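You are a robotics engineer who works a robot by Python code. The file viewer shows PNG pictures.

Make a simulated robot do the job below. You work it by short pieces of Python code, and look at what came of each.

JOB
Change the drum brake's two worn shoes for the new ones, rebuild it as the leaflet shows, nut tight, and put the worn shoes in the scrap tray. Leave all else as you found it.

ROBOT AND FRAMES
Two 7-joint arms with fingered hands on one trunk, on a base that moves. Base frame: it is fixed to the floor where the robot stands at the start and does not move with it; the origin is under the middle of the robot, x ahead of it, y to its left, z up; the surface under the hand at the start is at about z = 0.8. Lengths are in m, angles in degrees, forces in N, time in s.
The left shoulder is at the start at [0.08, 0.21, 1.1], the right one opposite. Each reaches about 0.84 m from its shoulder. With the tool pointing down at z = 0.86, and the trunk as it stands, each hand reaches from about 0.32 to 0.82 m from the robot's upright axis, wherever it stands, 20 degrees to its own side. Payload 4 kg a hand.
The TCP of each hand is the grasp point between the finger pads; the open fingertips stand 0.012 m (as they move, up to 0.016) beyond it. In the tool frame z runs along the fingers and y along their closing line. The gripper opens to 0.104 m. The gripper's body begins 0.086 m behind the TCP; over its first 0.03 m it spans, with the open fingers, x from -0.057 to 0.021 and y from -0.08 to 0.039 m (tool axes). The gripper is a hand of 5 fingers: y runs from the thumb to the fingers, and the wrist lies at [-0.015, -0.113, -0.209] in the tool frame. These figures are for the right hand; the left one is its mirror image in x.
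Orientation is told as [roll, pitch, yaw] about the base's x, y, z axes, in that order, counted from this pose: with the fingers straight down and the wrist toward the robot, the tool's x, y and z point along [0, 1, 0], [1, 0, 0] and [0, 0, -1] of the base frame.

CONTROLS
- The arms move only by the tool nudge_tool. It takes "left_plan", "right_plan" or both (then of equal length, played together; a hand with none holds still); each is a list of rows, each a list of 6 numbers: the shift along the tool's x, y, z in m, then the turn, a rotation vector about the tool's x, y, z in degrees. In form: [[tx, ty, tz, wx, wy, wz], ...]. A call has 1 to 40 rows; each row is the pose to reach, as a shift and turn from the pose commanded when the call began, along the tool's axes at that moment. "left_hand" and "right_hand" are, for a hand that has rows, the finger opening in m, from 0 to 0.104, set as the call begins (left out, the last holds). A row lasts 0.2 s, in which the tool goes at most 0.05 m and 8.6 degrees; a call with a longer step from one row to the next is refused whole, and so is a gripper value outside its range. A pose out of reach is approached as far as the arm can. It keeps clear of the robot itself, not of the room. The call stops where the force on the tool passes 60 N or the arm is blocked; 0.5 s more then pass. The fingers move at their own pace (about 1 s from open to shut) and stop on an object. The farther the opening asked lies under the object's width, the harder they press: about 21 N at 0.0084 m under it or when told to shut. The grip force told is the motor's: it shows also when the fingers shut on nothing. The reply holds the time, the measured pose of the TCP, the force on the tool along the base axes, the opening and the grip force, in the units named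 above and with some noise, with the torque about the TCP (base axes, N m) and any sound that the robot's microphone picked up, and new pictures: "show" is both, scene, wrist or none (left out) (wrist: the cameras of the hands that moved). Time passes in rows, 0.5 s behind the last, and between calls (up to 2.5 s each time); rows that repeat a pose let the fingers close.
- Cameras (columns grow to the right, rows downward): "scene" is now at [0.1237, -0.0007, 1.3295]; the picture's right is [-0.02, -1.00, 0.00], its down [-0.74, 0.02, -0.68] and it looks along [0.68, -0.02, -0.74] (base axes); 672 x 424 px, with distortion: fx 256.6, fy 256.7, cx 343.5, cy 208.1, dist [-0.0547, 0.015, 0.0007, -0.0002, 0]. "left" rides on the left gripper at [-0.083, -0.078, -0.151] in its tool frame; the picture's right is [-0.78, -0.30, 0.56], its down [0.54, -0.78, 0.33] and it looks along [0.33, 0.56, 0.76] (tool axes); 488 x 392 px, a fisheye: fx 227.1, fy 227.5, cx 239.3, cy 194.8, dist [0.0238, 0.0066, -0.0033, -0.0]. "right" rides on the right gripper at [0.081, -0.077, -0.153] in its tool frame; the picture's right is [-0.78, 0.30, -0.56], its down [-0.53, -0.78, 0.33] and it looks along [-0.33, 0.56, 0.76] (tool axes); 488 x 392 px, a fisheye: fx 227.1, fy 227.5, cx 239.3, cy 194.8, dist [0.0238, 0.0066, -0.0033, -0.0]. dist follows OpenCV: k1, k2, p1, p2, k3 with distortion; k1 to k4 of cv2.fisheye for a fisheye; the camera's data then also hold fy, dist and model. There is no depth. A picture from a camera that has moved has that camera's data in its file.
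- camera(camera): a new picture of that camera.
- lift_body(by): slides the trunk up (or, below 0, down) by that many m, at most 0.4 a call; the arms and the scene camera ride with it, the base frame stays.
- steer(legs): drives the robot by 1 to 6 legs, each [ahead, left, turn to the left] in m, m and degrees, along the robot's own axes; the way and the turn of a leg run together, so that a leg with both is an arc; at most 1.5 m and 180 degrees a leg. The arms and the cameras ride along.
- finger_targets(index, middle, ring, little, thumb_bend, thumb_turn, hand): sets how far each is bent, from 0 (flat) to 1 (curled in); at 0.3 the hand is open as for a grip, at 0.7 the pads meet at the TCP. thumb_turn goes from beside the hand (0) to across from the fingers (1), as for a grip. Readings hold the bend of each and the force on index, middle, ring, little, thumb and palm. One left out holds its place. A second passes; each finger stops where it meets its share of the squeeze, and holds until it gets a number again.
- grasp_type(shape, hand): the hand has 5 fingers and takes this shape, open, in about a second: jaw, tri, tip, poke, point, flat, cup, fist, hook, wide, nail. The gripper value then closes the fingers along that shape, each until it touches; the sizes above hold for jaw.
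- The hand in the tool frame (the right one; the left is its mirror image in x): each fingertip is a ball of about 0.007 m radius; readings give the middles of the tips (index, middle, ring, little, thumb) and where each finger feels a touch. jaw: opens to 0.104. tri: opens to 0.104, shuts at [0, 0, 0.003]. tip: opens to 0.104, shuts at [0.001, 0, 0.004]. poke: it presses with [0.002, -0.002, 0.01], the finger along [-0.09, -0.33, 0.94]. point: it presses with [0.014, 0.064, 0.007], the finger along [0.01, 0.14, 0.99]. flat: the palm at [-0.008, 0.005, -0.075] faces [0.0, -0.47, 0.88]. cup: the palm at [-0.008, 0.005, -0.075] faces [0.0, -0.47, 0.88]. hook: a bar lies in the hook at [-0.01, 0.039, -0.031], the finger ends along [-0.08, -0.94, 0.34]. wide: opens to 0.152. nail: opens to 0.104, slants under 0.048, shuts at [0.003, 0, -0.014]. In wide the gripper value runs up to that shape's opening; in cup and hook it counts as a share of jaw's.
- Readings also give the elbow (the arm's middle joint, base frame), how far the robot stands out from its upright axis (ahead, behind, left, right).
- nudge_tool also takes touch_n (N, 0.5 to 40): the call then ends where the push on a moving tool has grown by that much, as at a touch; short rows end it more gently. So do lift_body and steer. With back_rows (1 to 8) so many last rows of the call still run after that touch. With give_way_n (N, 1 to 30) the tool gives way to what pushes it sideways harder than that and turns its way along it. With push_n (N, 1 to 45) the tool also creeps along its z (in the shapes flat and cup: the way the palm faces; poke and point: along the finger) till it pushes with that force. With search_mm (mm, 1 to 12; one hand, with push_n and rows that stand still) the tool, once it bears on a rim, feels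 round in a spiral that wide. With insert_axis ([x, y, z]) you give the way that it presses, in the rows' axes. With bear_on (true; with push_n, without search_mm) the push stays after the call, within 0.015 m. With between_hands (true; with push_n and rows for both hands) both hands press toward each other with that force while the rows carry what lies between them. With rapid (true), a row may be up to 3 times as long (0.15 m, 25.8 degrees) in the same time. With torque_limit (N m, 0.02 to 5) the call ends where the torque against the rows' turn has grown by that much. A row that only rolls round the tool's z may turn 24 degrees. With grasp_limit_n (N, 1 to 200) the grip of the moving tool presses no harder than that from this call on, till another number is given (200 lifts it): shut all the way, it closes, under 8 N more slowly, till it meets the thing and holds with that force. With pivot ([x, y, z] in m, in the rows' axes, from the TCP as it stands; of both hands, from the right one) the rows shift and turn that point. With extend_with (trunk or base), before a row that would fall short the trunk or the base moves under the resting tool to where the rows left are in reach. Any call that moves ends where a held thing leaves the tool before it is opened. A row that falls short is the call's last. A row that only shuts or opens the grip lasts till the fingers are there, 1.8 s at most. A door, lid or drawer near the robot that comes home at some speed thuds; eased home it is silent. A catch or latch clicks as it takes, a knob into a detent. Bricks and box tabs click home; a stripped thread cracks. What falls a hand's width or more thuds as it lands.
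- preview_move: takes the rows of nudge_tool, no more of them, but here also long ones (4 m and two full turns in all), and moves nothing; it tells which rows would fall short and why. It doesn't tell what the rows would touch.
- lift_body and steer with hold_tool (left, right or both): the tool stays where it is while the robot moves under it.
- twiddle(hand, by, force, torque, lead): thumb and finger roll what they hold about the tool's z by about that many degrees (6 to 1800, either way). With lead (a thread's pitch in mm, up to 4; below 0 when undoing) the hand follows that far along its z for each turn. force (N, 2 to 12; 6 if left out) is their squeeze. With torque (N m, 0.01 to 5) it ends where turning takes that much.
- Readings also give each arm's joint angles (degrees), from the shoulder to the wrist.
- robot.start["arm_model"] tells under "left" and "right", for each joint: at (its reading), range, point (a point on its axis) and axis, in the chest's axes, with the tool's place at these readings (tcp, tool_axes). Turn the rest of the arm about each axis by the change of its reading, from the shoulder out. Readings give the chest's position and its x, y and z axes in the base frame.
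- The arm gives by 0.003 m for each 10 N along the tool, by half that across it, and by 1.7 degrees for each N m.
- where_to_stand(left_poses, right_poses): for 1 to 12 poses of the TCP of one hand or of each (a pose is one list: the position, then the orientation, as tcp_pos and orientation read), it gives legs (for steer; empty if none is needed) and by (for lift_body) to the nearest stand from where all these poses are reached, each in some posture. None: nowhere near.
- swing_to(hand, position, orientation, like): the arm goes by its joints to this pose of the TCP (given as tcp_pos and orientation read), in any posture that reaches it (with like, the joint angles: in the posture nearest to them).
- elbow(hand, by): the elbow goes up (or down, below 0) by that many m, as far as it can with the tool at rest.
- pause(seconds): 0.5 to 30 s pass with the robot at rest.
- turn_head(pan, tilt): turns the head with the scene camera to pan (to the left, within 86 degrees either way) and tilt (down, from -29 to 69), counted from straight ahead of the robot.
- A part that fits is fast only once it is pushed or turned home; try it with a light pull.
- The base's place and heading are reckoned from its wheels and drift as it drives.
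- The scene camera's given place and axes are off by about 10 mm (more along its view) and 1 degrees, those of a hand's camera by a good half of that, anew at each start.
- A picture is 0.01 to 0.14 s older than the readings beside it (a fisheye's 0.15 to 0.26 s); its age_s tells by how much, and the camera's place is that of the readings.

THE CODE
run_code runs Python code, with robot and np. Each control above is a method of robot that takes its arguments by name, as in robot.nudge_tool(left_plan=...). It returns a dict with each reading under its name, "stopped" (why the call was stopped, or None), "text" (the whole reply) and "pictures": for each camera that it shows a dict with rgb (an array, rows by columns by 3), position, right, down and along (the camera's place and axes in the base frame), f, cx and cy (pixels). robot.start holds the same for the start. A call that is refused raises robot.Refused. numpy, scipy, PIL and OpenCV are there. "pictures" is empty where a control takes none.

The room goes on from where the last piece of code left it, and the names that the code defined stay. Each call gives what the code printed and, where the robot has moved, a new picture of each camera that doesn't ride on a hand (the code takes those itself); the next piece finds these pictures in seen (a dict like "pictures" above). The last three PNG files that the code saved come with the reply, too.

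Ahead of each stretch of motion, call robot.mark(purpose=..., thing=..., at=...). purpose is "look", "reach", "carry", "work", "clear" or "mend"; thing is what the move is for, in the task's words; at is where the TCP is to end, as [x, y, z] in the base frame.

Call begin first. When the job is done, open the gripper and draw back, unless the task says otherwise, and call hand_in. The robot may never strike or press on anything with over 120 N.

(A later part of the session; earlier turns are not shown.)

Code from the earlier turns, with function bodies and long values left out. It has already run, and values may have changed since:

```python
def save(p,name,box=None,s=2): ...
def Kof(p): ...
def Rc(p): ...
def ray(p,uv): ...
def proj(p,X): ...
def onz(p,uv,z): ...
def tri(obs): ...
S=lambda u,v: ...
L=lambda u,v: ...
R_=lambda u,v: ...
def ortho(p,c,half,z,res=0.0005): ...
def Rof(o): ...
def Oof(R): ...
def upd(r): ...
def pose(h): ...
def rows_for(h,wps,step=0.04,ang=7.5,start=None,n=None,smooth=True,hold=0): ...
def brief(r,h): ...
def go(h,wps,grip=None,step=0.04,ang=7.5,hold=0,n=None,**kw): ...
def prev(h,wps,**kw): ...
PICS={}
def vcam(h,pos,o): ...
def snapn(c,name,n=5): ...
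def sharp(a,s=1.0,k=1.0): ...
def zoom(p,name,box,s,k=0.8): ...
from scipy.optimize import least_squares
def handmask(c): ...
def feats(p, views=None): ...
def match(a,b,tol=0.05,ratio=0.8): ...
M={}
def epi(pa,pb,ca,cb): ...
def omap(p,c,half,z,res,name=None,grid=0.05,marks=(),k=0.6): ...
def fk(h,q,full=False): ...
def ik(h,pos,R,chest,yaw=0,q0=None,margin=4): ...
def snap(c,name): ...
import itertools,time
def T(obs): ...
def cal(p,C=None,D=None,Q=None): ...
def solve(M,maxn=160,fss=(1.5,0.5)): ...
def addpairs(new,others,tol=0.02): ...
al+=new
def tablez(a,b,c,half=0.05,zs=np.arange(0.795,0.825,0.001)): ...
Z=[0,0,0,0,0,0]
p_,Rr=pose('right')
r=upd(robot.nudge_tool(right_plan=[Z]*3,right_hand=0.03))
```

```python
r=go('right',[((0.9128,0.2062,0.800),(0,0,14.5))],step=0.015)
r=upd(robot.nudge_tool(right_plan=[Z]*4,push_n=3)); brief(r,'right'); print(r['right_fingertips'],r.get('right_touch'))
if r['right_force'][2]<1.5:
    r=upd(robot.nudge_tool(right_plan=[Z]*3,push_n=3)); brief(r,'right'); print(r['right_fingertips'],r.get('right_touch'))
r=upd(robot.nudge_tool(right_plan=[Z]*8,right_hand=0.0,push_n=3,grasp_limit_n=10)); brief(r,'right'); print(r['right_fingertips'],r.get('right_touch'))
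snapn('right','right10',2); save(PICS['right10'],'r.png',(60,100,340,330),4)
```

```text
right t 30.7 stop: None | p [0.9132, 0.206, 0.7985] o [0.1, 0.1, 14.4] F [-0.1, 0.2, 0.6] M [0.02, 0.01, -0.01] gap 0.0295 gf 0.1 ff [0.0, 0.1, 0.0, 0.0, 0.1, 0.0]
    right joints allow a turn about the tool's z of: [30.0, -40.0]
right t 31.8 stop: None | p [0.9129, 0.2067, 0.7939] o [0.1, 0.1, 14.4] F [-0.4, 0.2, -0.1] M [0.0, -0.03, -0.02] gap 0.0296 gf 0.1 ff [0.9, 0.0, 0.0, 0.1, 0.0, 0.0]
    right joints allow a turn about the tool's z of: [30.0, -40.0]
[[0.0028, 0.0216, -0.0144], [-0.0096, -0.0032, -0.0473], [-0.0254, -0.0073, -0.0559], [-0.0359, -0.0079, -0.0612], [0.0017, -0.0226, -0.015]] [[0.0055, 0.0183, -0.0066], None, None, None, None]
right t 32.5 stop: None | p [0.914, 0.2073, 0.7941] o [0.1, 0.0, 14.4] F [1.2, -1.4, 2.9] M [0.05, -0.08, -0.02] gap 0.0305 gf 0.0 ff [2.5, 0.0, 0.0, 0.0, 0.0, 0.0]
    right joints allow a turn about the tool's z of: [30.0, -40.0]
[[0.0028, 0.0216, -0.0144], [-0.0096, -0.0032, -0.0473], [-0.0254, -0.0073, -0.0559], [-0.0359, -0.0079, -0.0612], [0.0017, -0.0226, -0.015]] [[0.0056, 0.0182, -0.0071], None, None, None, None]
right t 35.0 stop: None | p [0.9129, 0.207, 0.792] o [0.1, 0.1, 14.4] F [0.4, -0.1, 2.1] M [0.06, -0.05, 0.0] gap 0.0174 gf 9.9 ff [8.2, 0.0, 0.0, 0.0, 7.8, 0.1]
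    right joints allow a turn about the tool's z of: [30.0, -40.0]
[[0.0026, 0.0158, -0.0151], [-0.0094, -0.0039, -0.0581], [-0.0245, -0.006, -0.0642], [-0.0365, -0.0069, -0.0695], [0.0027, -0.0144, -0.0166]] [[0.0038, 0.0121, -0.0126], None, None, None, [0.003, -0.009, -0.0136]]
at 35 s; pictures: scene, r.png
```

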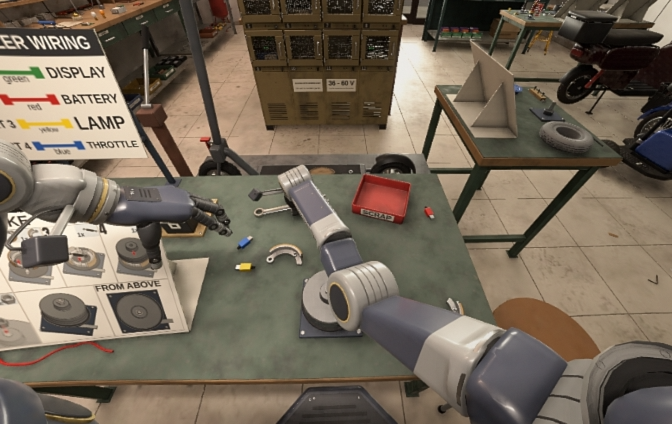

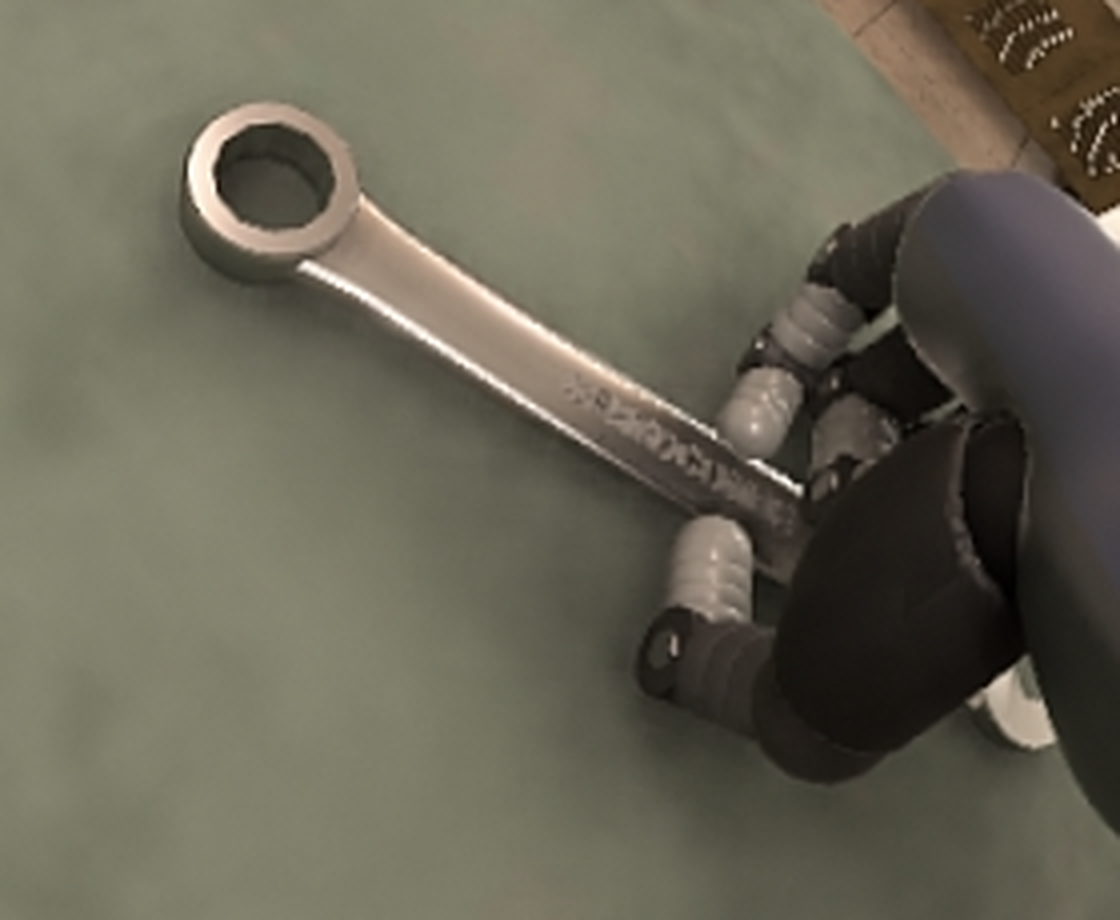

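```python
robot.mark(purpose='carry',thing='spanner',at=[0.913,0.207,0.815])
p_,Rr=pose('right')
r=go('right',[(p_+[0,0,0.022],Rr)],step=0.006,hold=1); print(r['right_fingertips'],r.get('right_touch'))
snapn('right','right11',2); save(PICS['right11'],'r.png',(60,100,340,330),4)
```

```text
right t 36.2 stop: None | p [0.9142, 0.2071, 0.8113] o [0.1, 0.1, 14.4] F [0.5, 0.5, -0.6] M [0.02, -0.02, 0.0] gap 0.0157 gf 9.6 ff [7.3, 0.1, 0.0, 0.1, 11.0, 0.0]
    right joints allow a turn about the tool's z of: [30.0, -40.0]
[[0.0028, 0.0154, -0.0137], [-0.0085, -0.002, -0.0594], [-0.0252, -0.0038, -0.0666], [-0.0365, -0.0045, -0.0709], [0.0029, -0.0139, -0.0153]] [[0.0015, 0.0101, -0.0132], None, None, None, [0.0016, -0.0085, -0.01]]
at 36 s; pictures: scene, r.png
```

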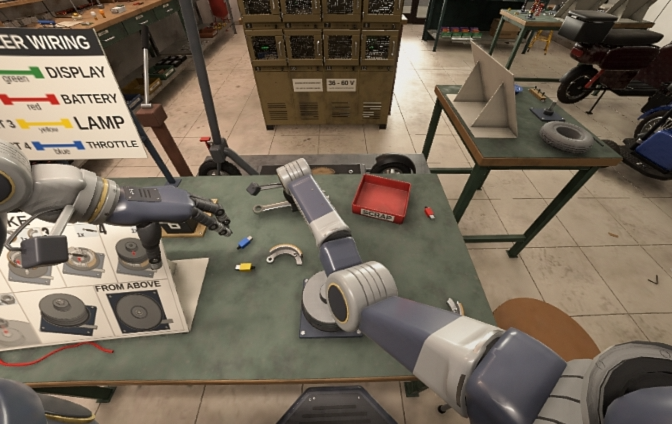

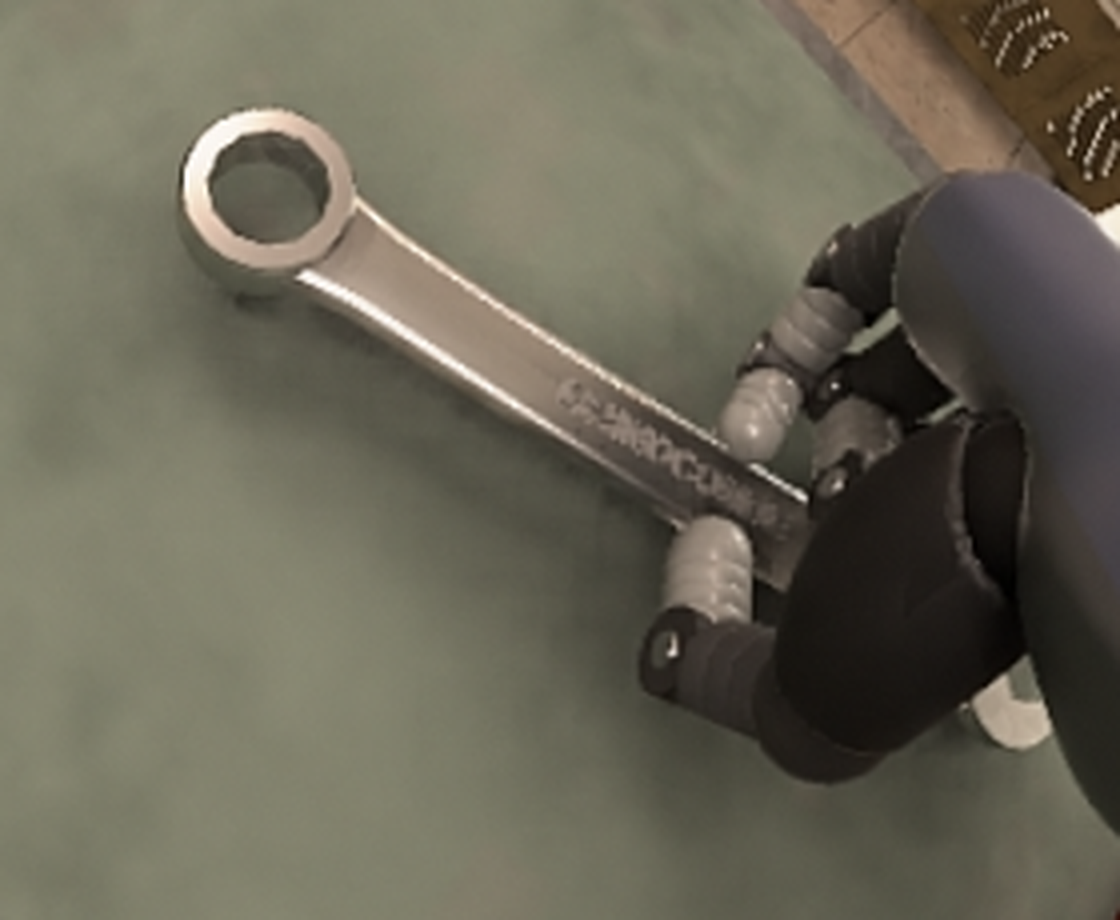

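```python
def go2(lw,rw,lg=None,rg=None,step=0.04,ang=7.5,hold=0,**kw):
    n=max(len(rows_for('left',lw,step,ang)),len(rows_for('right',rw,step,ang)))
    a=dict(left_plan=rows_for('left',lw,step,ang,n=n,hold=hold),right_plan=rows_for('right',rw,step,ang,n=n,hold=hold))
    if lg is not None: a['left_hand']=lg
    if rg is not None: a['right_hand']=rg
    r=upd(robot.nudge_tool(**a,**kw)); brief(r,'left'); brief(r,'right'); return r
def tool_ray(p,uv):
    q=cal(p); t,R=p['tcp']; return R.T@(q['position']-t),R.T@ray(q,uv)
def intool(p,uv,zt):
    o,d=tool_ray(p,uv); return o+d*(zt-o[2])/d[2]
zz=lambda u,v,box=(60,100),s=4:((u+.5)/s-.5+box[0],(v+.5)/s-.5+box[1])
RING=intool(PICS['right11'],zz(268,188),-0.0195); print(RING)
robot.mark(purpose='carry',thing='spanner',at=[0.67,-0.015,0.925])
r=upd(robot.lift_body(by=0.10)); brief(r,'right')
Rt=Rof((0,0,30)); tgt=np.array([0.622,0.075,0])-Rt@RING; tgt[2]=0.925; print(tgt)
prev('right',[(tgt,Rt)]); prev('left',[((0.65,0.265,0.93),(0,0,-60))])
```

```text
[ 0.1085 -0.0068 -0.0195]
right t 37.9 stop: None | p [0.9149, 0.2064, 0.9115] o [0.1, 0.2, 14.4] F [0.7, -0.1, -1.2] M [0.0, 0.03, 0.0] gap 0.0156 gf 10.6 ff [7.3, 0.0, 0.1, 0.0, 10.9, 0.1]
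[ 0.6822 -0.0156  0.925 ]
every row is in reach
right fingertips at the last pose, as now bent (base frame): [[0.692, -0.006, 0.938], [0.683, -0.025, 0.983], [0.689, -0.04, 0.991], [0.694, -0.051, 0.996], [0.667, -0.021, 0.939]]
every row is in reach
left fingertips at the last pose, as now bent (base frame): [[0.674, 0.211, 0.928], [0.689, 0.218, 0.927], [0.705, 0.226, 0.931], [0.716, 0.236, 0.95], [0.621, 0.315, 0.929]]
at 38 s; pictures: scene
```

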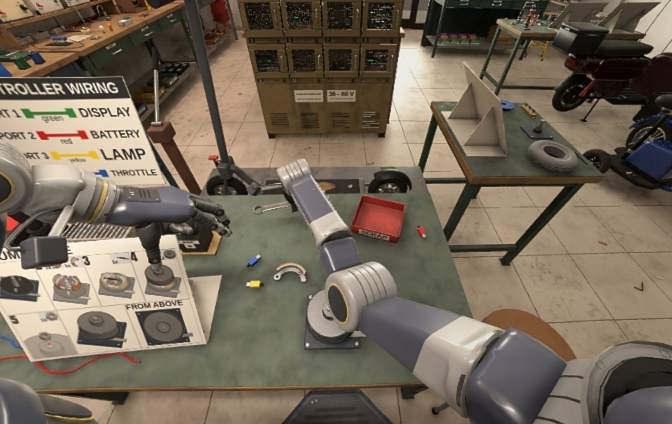

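```python
r=go2([((0.65,0.265,0.93),(0,0,-60))],[(tgt,Rt)],step=0.03,hold=1); print(r['right_elbow'],r['left_elbow'],r['right_fingertips'])
for c in ['scene','left','right']: snapn(c,c+'12',4)
save(PICS['right12'],'r.png',(40,100,340,330),4); save(PICS['left12'],'l.png',None,2.5)
```

```text
left t 40.8 stop: None | p [0.6505, 0.2623, 0.9335] o [0.2, 0.1, -59.9] F [0.8, 0.3, -0.2] M [0.03, 0.01, 0.0] gap 0.1038 gf 0.0 ff [0.1, 0.1, 0.1, 0.1, 0.0, 0.0]
    left joints allow a turn about the tool's z of: [180.0, -160.0] / right joints allow a turn about the tool's z of: [220.0, -60.0]
right t 40.8 stop: None | p [0.6814, -0.0143, 0.9244] o [-0.3, 0.2, 30.0] F [-0.8, 0.0, -1.1] M [0.0, 0.02, 0.0] gap 0.015 gf 9.9 ff [7.7, 0.1, 0.0, 0.0, 13.1, 0.1]
    left joints allow a turn about the tool's z of: [180.0, -160.0] / right joints allow a turn about the tool's z of: [220.0, -60.0]
[0.3355, -0.1009, 0.9694] [0.352, 0.4916, 1.038] [[0.003, 0.0144, -0.0149], [-0.0085, -0.002, -0.0594], [-0.0252, -0.0038, -0.0666], [-0.0365, -0.0045, -0.0709], [0.0029, -0.0139, -0.0153]]
at 41 s; pictures: scene, r.png, l.png
```

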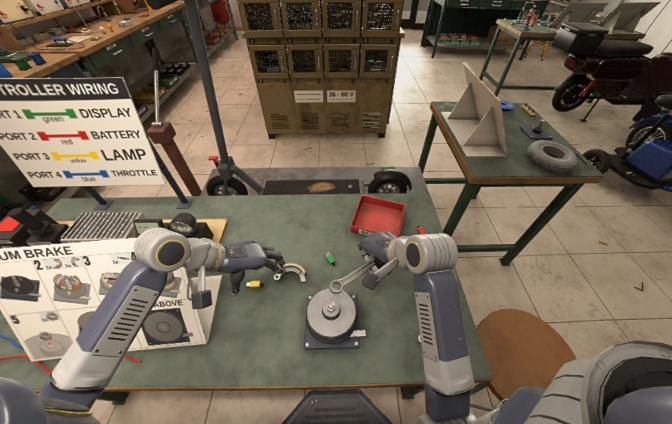

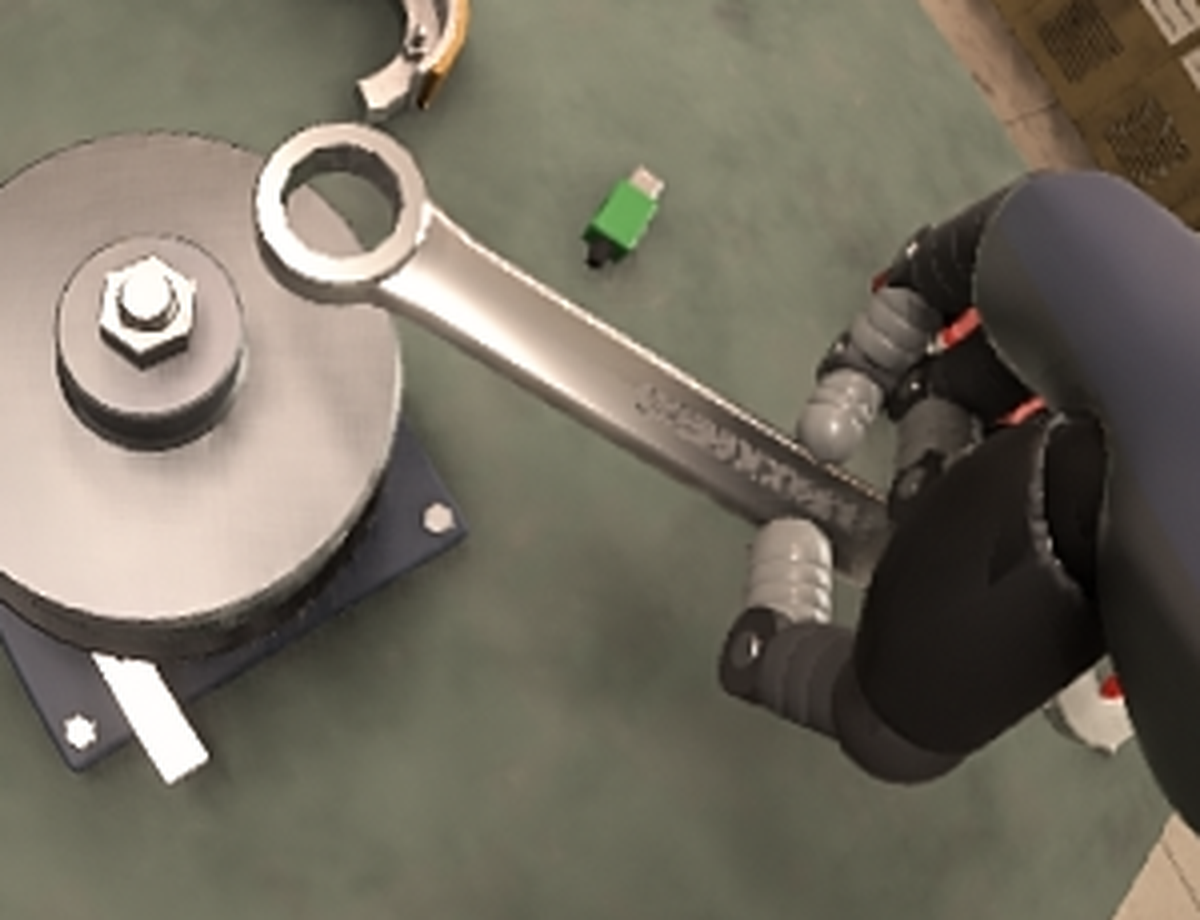

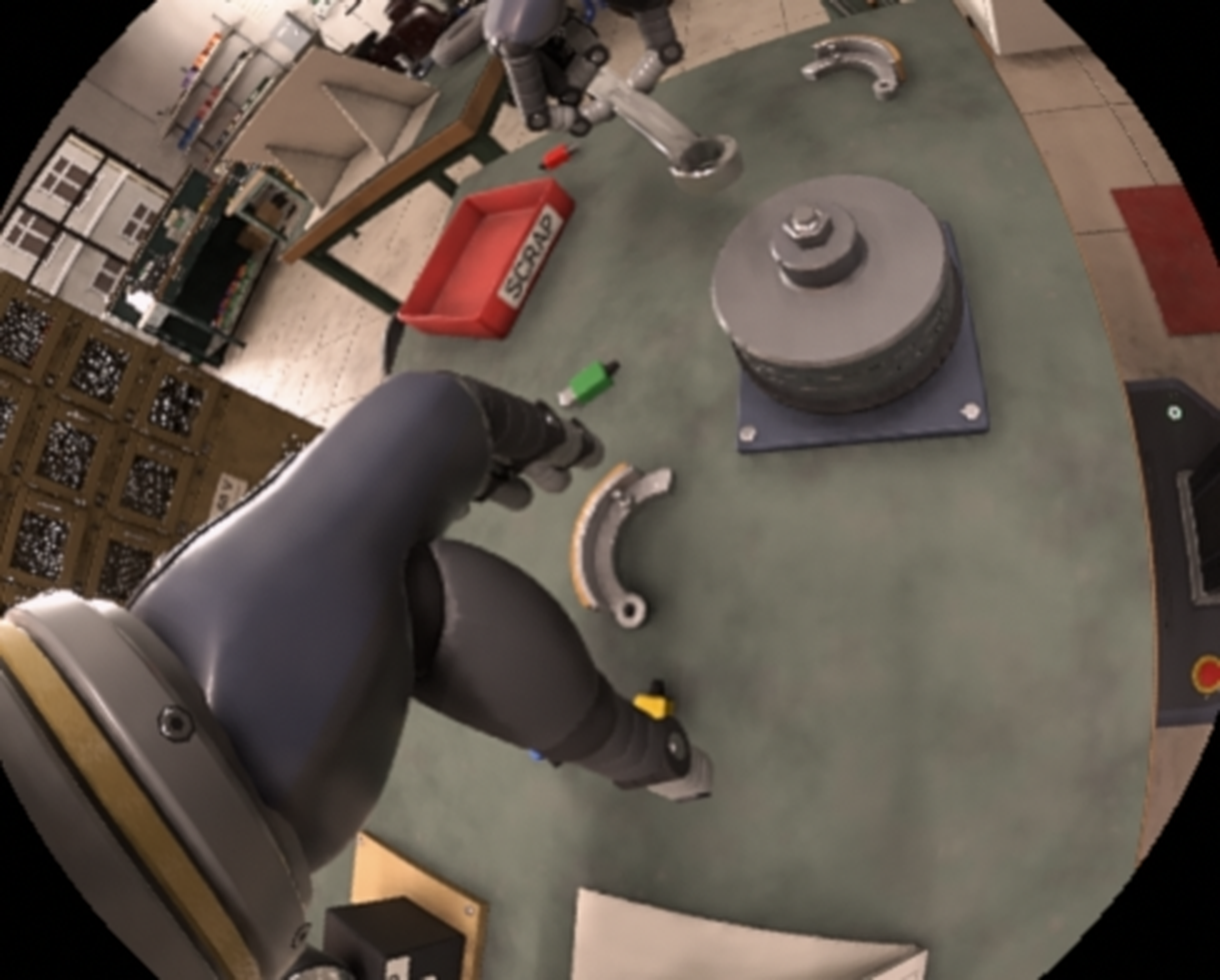

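```python
new=['scene12','left12','right12']; 
t0=time.time(); addpairs(new,['left0','right0','left2','left4','right4','scene4','right5']+new); al+=new; solve(M,maxn=100); print(time.time()-t0)
pr,pl=PICS['right12'],PICS['left12']
zr=lambda u,v:zz(u,v,(40,100),4); zl=lambda u,v:zz(u,v,(0,0),2.5)
print('axle',T([(pr,zr(146,294)),(pl,zl(807,216))]))
print('ring',T([(pr,zr(342,203)),(pl,zl(704,157))]))
save(pr,'r.png',(45,120,165,220),10); save(pl,'l.png',(255,40,355,125),12)
```

```text
scene [-0.7603  0.7616  0.2055] [20.0531  6.8418 -7.2512] sd mm [0.8147 1.3863 1.4342]
left [-0.2941 -0.2284 -0.0125] [-8.0415 -0.5707  7.446 ] sd mm [0.9772 1.0269 1.4149]
right [-0.1675  0.6535  0.5991] [ 0.8345  6.6455 -4.2315] sd mm [1.3136 0.8255 1.4931]
drift [-0.003  -0.0031 -0.0007 -0.0026 -0.0003  0.0008] inl 5863 8333 0.269313865426941 per-pic 0.11830757860076838 0.4566733301755954
26.220909357070923
axle (array([0.5942, 0.0923, 0.8998]), [array([-0.1,  0.1]), array([-0.1,  0. ])])
ring (array([0.6272, 0.0779, 0.9372]), [array([ 0.5, -0.3]), array([ 0.4, -0. ])])
at 41 s; pictures: r.png, l.png
```

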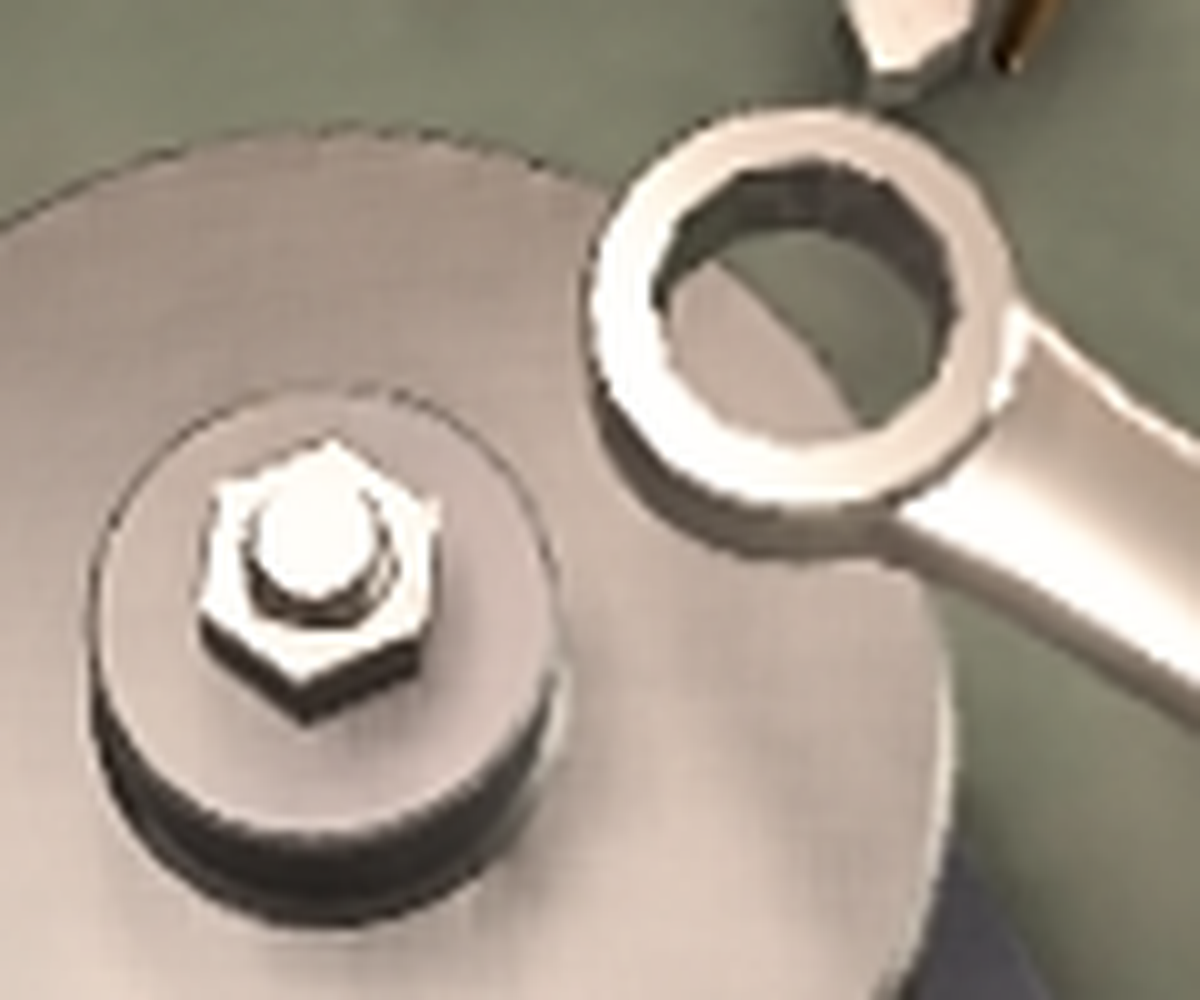

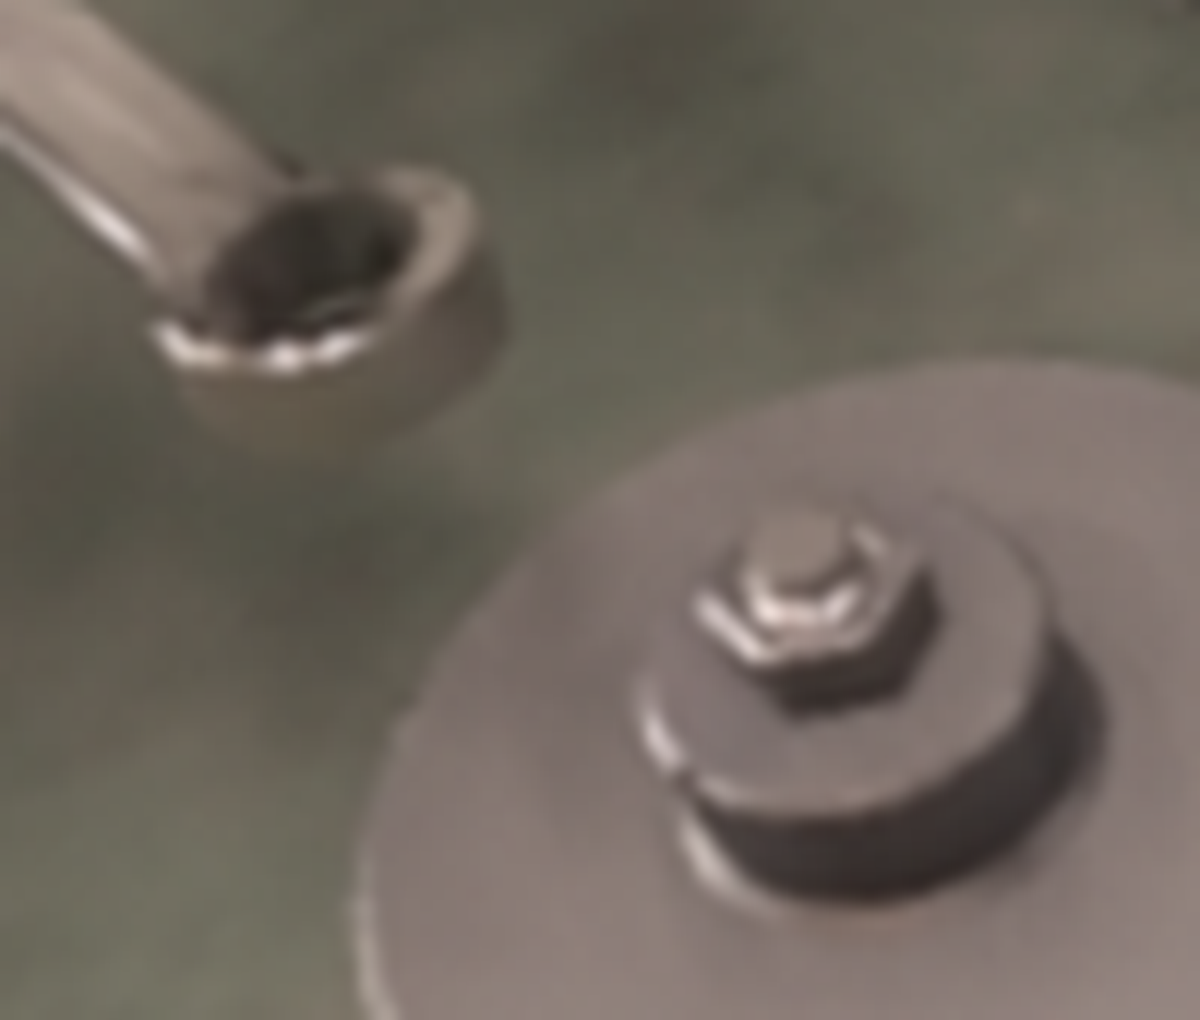

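```python
def circ(xy):
    xy=np.asarray(xy)[:,:2]; A=np.c_[2*xy,np.ones(len(xy))]; s=np.linalg.lstsq(A,(xy**2).sum(1),rcond=None)[0]
    r=np.sqrt(s[2]+s[0]**2+s[1]**2); return s[:2],r,np.std(np.linalg.norm(xy-s[:2],axis=1))
def U(pts,box,s): return (np.array(pts,float)+.5)/s-.5+np.array(box[:2])
def fitc(obs,z0,tilt=False):
    def f(x):
        n=np.array([x[4],x[5],1.]) if tilt else np.array([0,0,1.]); out=[]
        for p,uv in obs:
            q=cal(p); d=ray(q,uv); o=q['position']; t=((x[:3]-o)@n)/(d@n); X=o+d*t[:,None]
            out.append((np.linalg.norm(X-x[:3],axis=1)-x[3])*1000)
        return np.concatenate(out)
    c,r,_=circ(onz(cal(obs[0][0]),obs[0][1],z0))
    s=least_squares(f,np.r_[c,z0,r,[0,0] if tilt else []],x_scale=0.001); return s.x,round(float(np.std(s.fun)),2)
def polyang(X,c,n):
    a=np.arctan2(X[:,1]-c[1],X[:,0]-c[0]); return np.degrees(np.angle(np.exp(1j*n*a).mean()))/n
bR,bL=(45,120),(255,40)
ro=U([(810,105),(690,135),(610,225),(590,320),(620,425),(700,485),(810,507),(900,490),(985,415),(1015,300),(975,185),(900,125)],bR,10)
ri=U([(820,155),(748,168),(682,222),(648,298),(668,372),(715,428),(788,443),(860,432),(932,385),(960,308),(942,232),(888,173)],bR,10)
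nc=U([(332,437),(218,483),(198,612),(303,686),(423,640),(441,502)],bR,10)
hb=U([(330,385),(170,435),(92,600),(130,745),(230,820),(330,835),(450,795),(545,680),(555,590),(490,450)],bR,10)
hbl=U([(640,690),(680,780),(800,815),(930,785),(1030,700),(1055,610),(990,520),(900,497)],bL,12)
rol=U([(152,325),(200,365),(300,368),(400,320),(460,260),(475,210),(430,172),(330,178)],bL,12)
ncl=U([(695,595),(765,668),(880,645),(925,560)],bL,12)
print('hub',fitc([(pr,hb),(pl,hbl)],0.885)); print('ring',fitc([(pr,ro),(pl,rol)],0.94),fitc([(pr,ro),(pl,rol)],0.94,True))
nf=fitc([(pr,nc),(pl,ncl)],0.895); print('nut',nf)
X=onz(cal(pr),nc,nf[0][2]); print(circ(X),polyang(X,circ(X)[0],6))
for z in (0.937,0.944):
    X=onz(cal(pr),ri,z); print(z,circ(X),polyang(X,circ(X)[0],12),circ(onz(cal(pr),ro,z)))
# ring as it lay on the table
p10=PICS['right10']; r10=U([(270,101),(205,128),(186,185),(215,243),(275,260),(335,235),(358,180),(332,122)],(60,100),4)
for z in (0.809,0.812): print(z,circ(onz(cal(p10),r10,z)))
# fingertip check
for nm,uv in (('right12',zr(835,424)),('right12',zr(790,555))):
    o,d=tool_ray(PICS[nm],uv); print(o,o+d*(-0.015-o[2])/d[2])
omap(pr,(0.615,0.07),0.05,0.9372,0.0001,'o.png',grid=0.01)
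```

```text
hub (array([0.5947, 0.0923, 0.887 , 0.0208]), 0.42)
ring (array([0.6272, 0.078 , 0.9384, 0.0155]), 0.99) (array([ 0.6271,  0.0779,  0.9383,  0.0154, -0.0632, -0.0774]), 0.55)
nut (array([0.595 , 0.0918, 0.8965, 0.0113]), 0.52)
(array([0.5944, 0.0917]), np.float64(0.011136455833008409), np.float64(0.00015217539486621565)) -0.2759307371416257
0.937 (array([0.6274, 0.0788]), np.float64(0.011556517172858754), np.float64(0.0005341082946977253)) 2.4573263561618934 (array([0.6273, 0.0786]), np.float64(0.016017799227534546), np.float64(0.0005726514132030415))
0.944 (array([0.6245, 0.0755]), np.float64(0.010985853842263896), np.float64(0.0005077339109807598)) 2.4573263561591636 (array([0.6244, 0.0754]), np.float64(0.01522683681911958), np.float64(0.0005443737619142399))
0.809 (array([0.8897, 0.3125]), np.float64(0.01594254258405534), np.float64(0.0005417126409103407))
0.812 (array([0.888 , 0.3115]), np.float64(0.01559739651810767), np.float64(0.000529984901380089))
[ 0.0788 -0.0839 -0.1545] [ 0.0035  0.0172 -0.015 ]
[ 0.0788 -0.0839 -0.1545] [ 0.0042 -0.014  -0.015 ]
at 41 s; pictures: o.png
```

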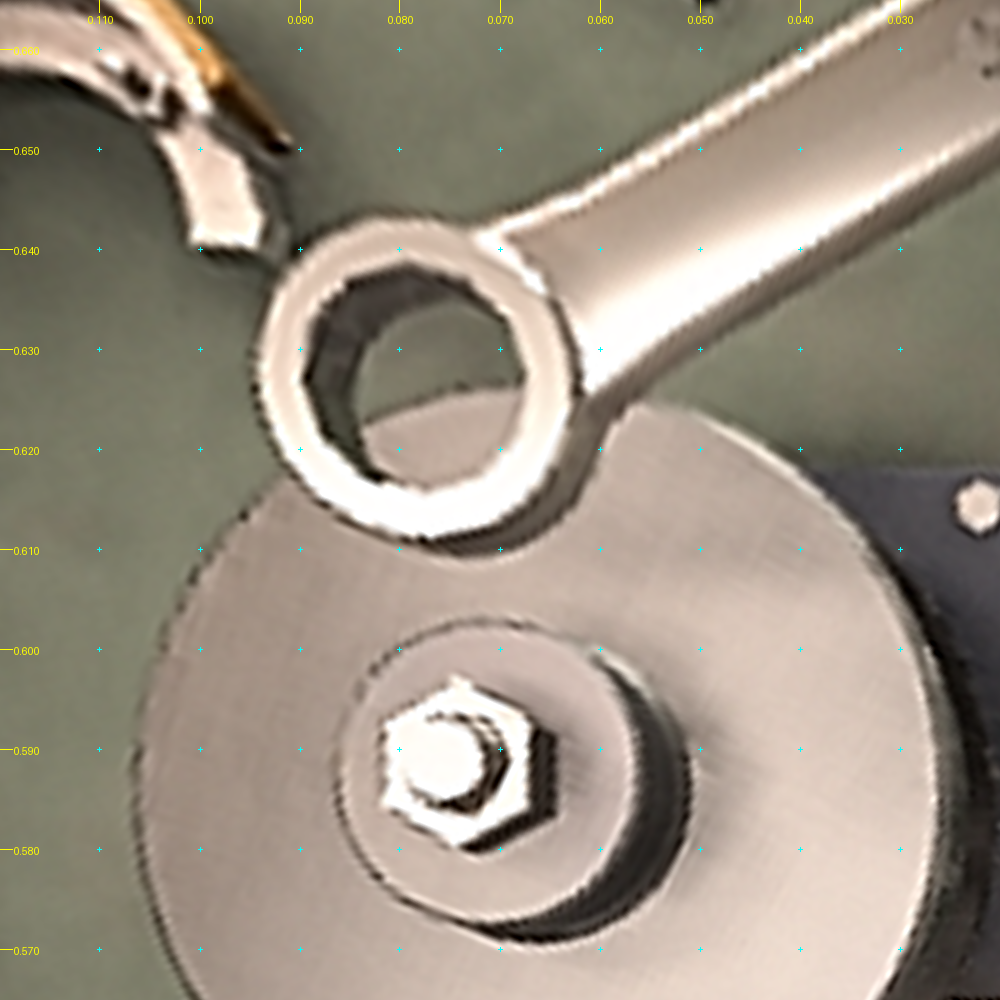

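```python
p_,Rr=pose('right'); Xr=onz(cal(pr),ro,0.940); c,_,_=circ(Xr); RING=Rr.T@(np.r_[c,0.940]-p_); print(RING)
AX=np.array([0.5945,0.0920])
Rt=Rof((0,4,29.5))
robot.mark(purpose='carry',thing='spanner',at=list(np.r_[AX,0.898]-Rt@RING))
r=go('right',[(np.r_[AX,0.930]-Rt@RING,Rt),(np.r_[AX,0.916]-Rt@RING,Rt)],step=0.015,hold=1)
pr=snapn('right','right13',3); pl=snapn('left','left13',3)
save(pr,'r.png',(45,110,165,210),10); save(pl,'l.png',(270,40,370,125),12)
```

```text
[ 0.1068 -0.0022 -0.0162]
right t 42.3 stop: None | p [0.647, -0.003, 0.9002] o [0.2, 3.8, 29.6] F [0.2, -0.9, -1.3] M [0.02, 0.03, 0.02] gap 0.0151 gf 10.1 ff [8.0, 0.0, 0.0, 0.0, 12.8, 0.0]
    right joints allow a turn about the tool's z of: [220.0, -60.0]
at 42 s; pictures: scene, r.png, l.png
```

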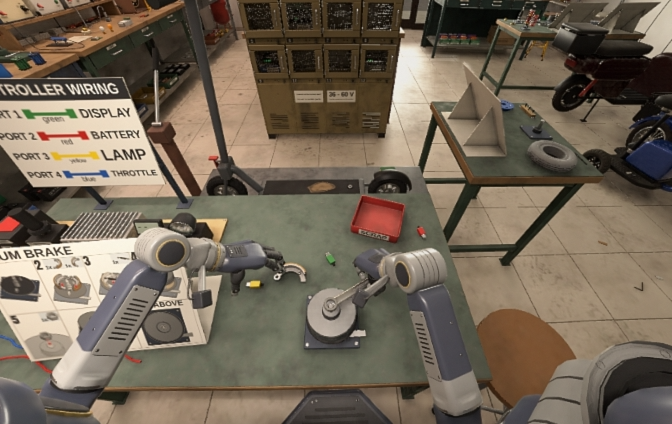

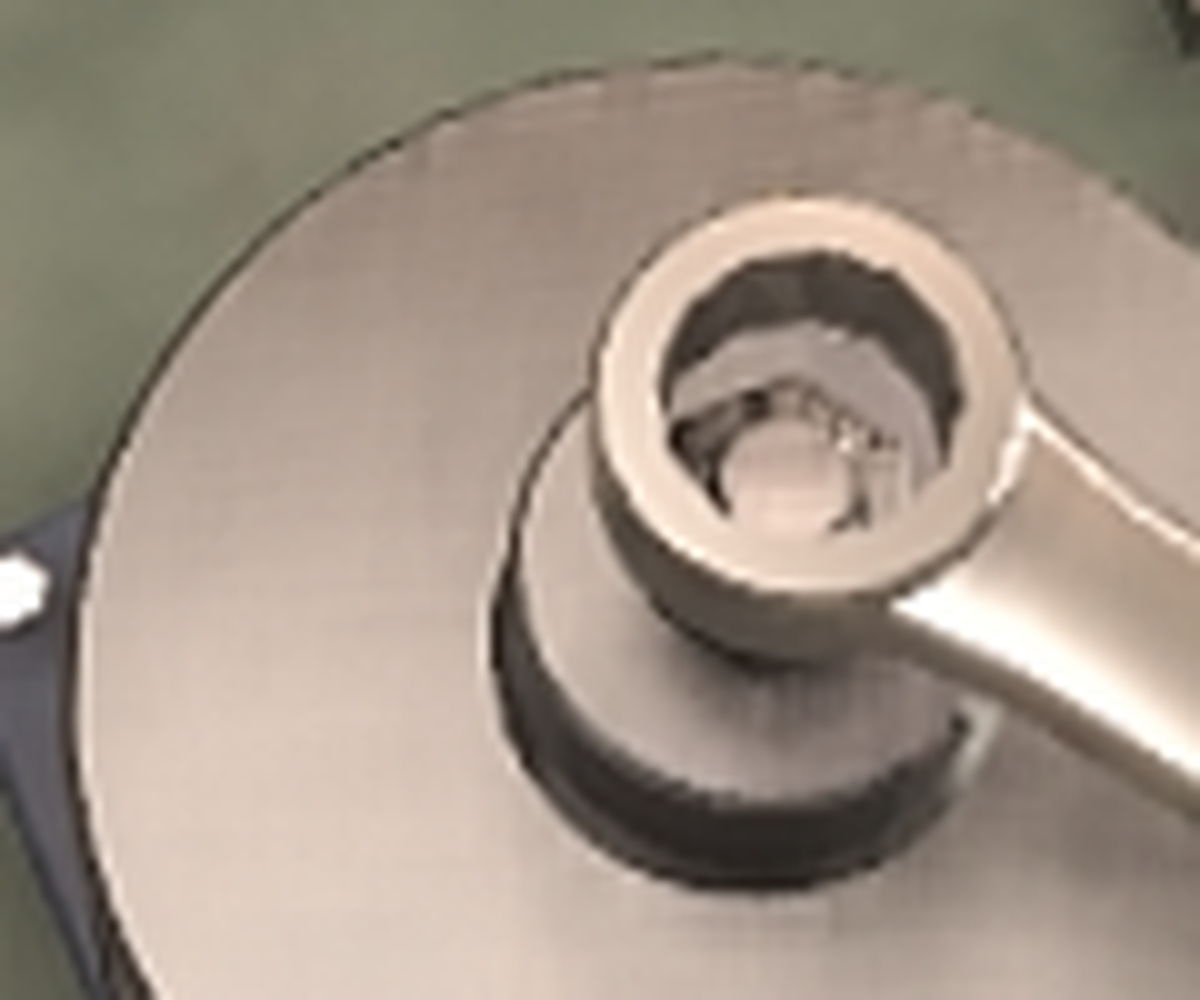

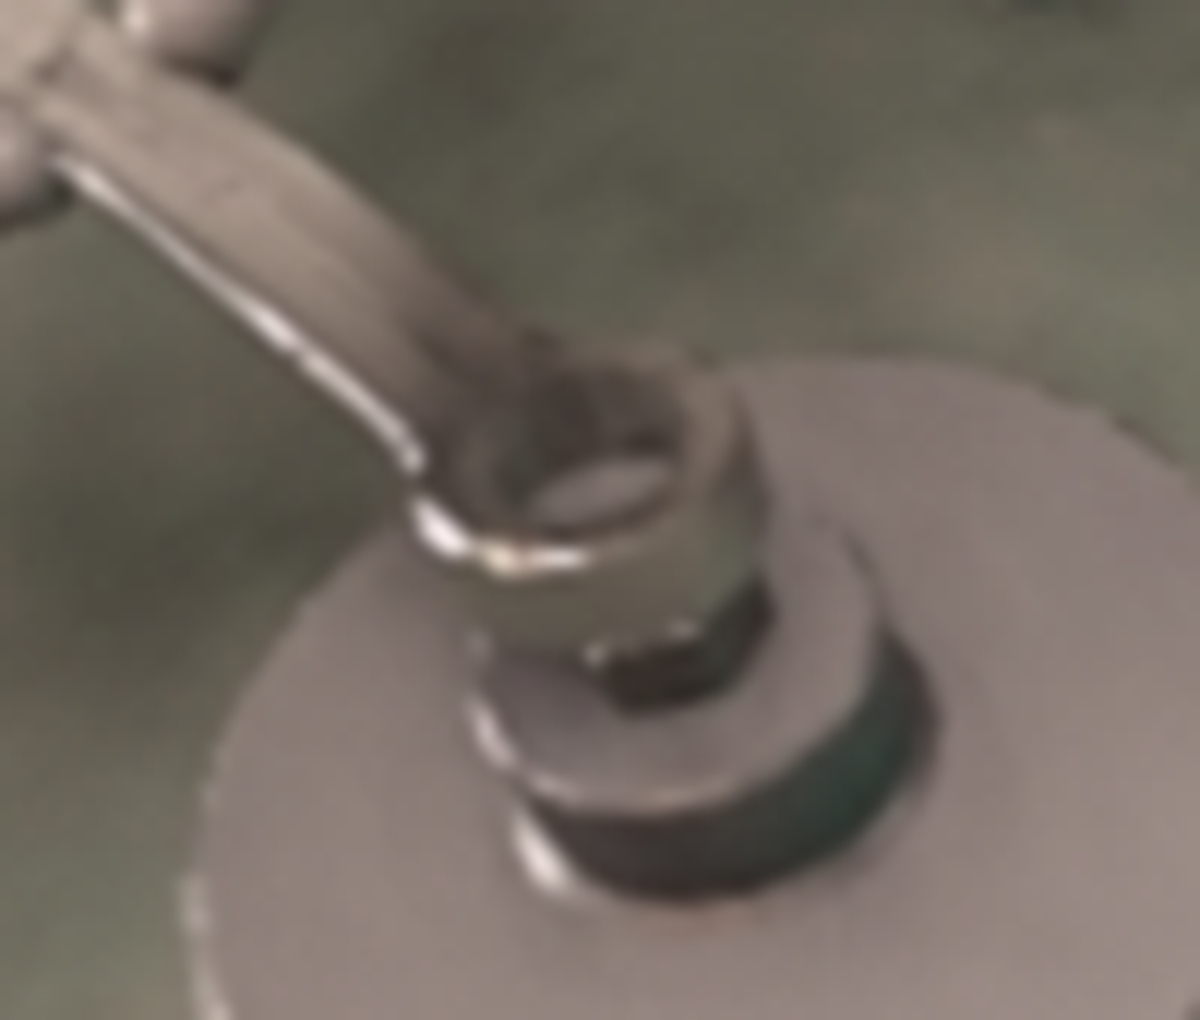

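```python
bR,bL=(45,110),(270,40)
ro=U([(810,193),(700,220),(615,315),(594,410),(620,505),(700,575),(810,595),(900,578),(985,505),(1027,385),(985,272),(900,210)],bR,10)
hb=U([(590,392),(535,465),(518,560),(555,690),(640,775),(750,810),(860,795),(950,735)],bR,10)
hbl=U([(470,695),(510,775),(630,815),(760,785),(860,700),(885,610),(840,525)],bL,12)
rol=U([(412,505),(450,555),(520,572),(620,552),(700,505),(748,430),(715,365),(640,337)],bL,12)
print('hub',fitc([(pr,hb),(pl,hbl)],0.885)); print('ring',fitc([(pr,ro),(pl,rol)],0.915),fitc([(pr,ro),(pl,rol)],0.915,True))
print('axle',onz(cal(pr),U([(785,483)],bR,10),0.8998), circ(onz(cal(pr),hb,0.887)))
for z in (0.912,0.916): print(circ(onz(cal(pr),ro,z)))
```

```text
hub (array([0.594 , 0.0924, 0.8877, 0.0217]), 0.98)
ring (array([0.5937, 0.0928, 0.9145, 0.0155]), 1.31) (array([ 0.5937,  0.0929,  0.9142,  0.0157,  0.0298, -0.0847]), 1.2)
axle [0.5918 0.0928 0.8998] (array([0.5917, 0.0922]), np.float64(0.020777933081590944), np.float64(0.00017067328663643438))
(array([0.5932, 0.0941]), np.float64(0.0159868200523661), np.float64(0.0004213434196133438))
(array([0.5918, 0.0924]), np.float64(0.015555394966257755), np.float64(0.00040997292063361647))
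at 42 s; pictures: none, as the robot has not moved
```

```python
p_,Rr=pose('right')
r=go('right',[(p_+[-0.0003,-0.0004,-0.019],Rr)],step=0.002,touch_n=2.5); print(r['right_fingertips'],r.get('right_touch'))
pr=snapn('right','right14',3); pl=snapn('left','left14',3)
save(pr,'r.png',(45,100,305,300),5); save(pl,'l.png',(230,0,370,125),9)
```

```text
right t 45.4 stop: None | p [0.6474, -0.0017, 0.882] o [0.2, 3.8, 29.6] F [0.2, -0.1, -1.4] M [0.01, 0.04, 0.03] gap 0.0152 gf 9.9 ff [8.9, 0.0, 0.1, 0.0, 17.3, 0.1]
    right joints allow a turn about the tool's z of: [220.0, -70.0]
[[0.0028, 0.0154, -0.0145], [-0.0085, -0.002, -0.0594], [-0.0252, -0.0038, -0.0666], [-0.0365, -0.0045, -0.0709], [0.0029, -0.0139, -0.0153]] [[0.0021, 0.0097, -0.0133], None, None, None, [0.0017, -0.0087, -0.0097]]
at 45 s; pictures: scene, r.png, l.png
```

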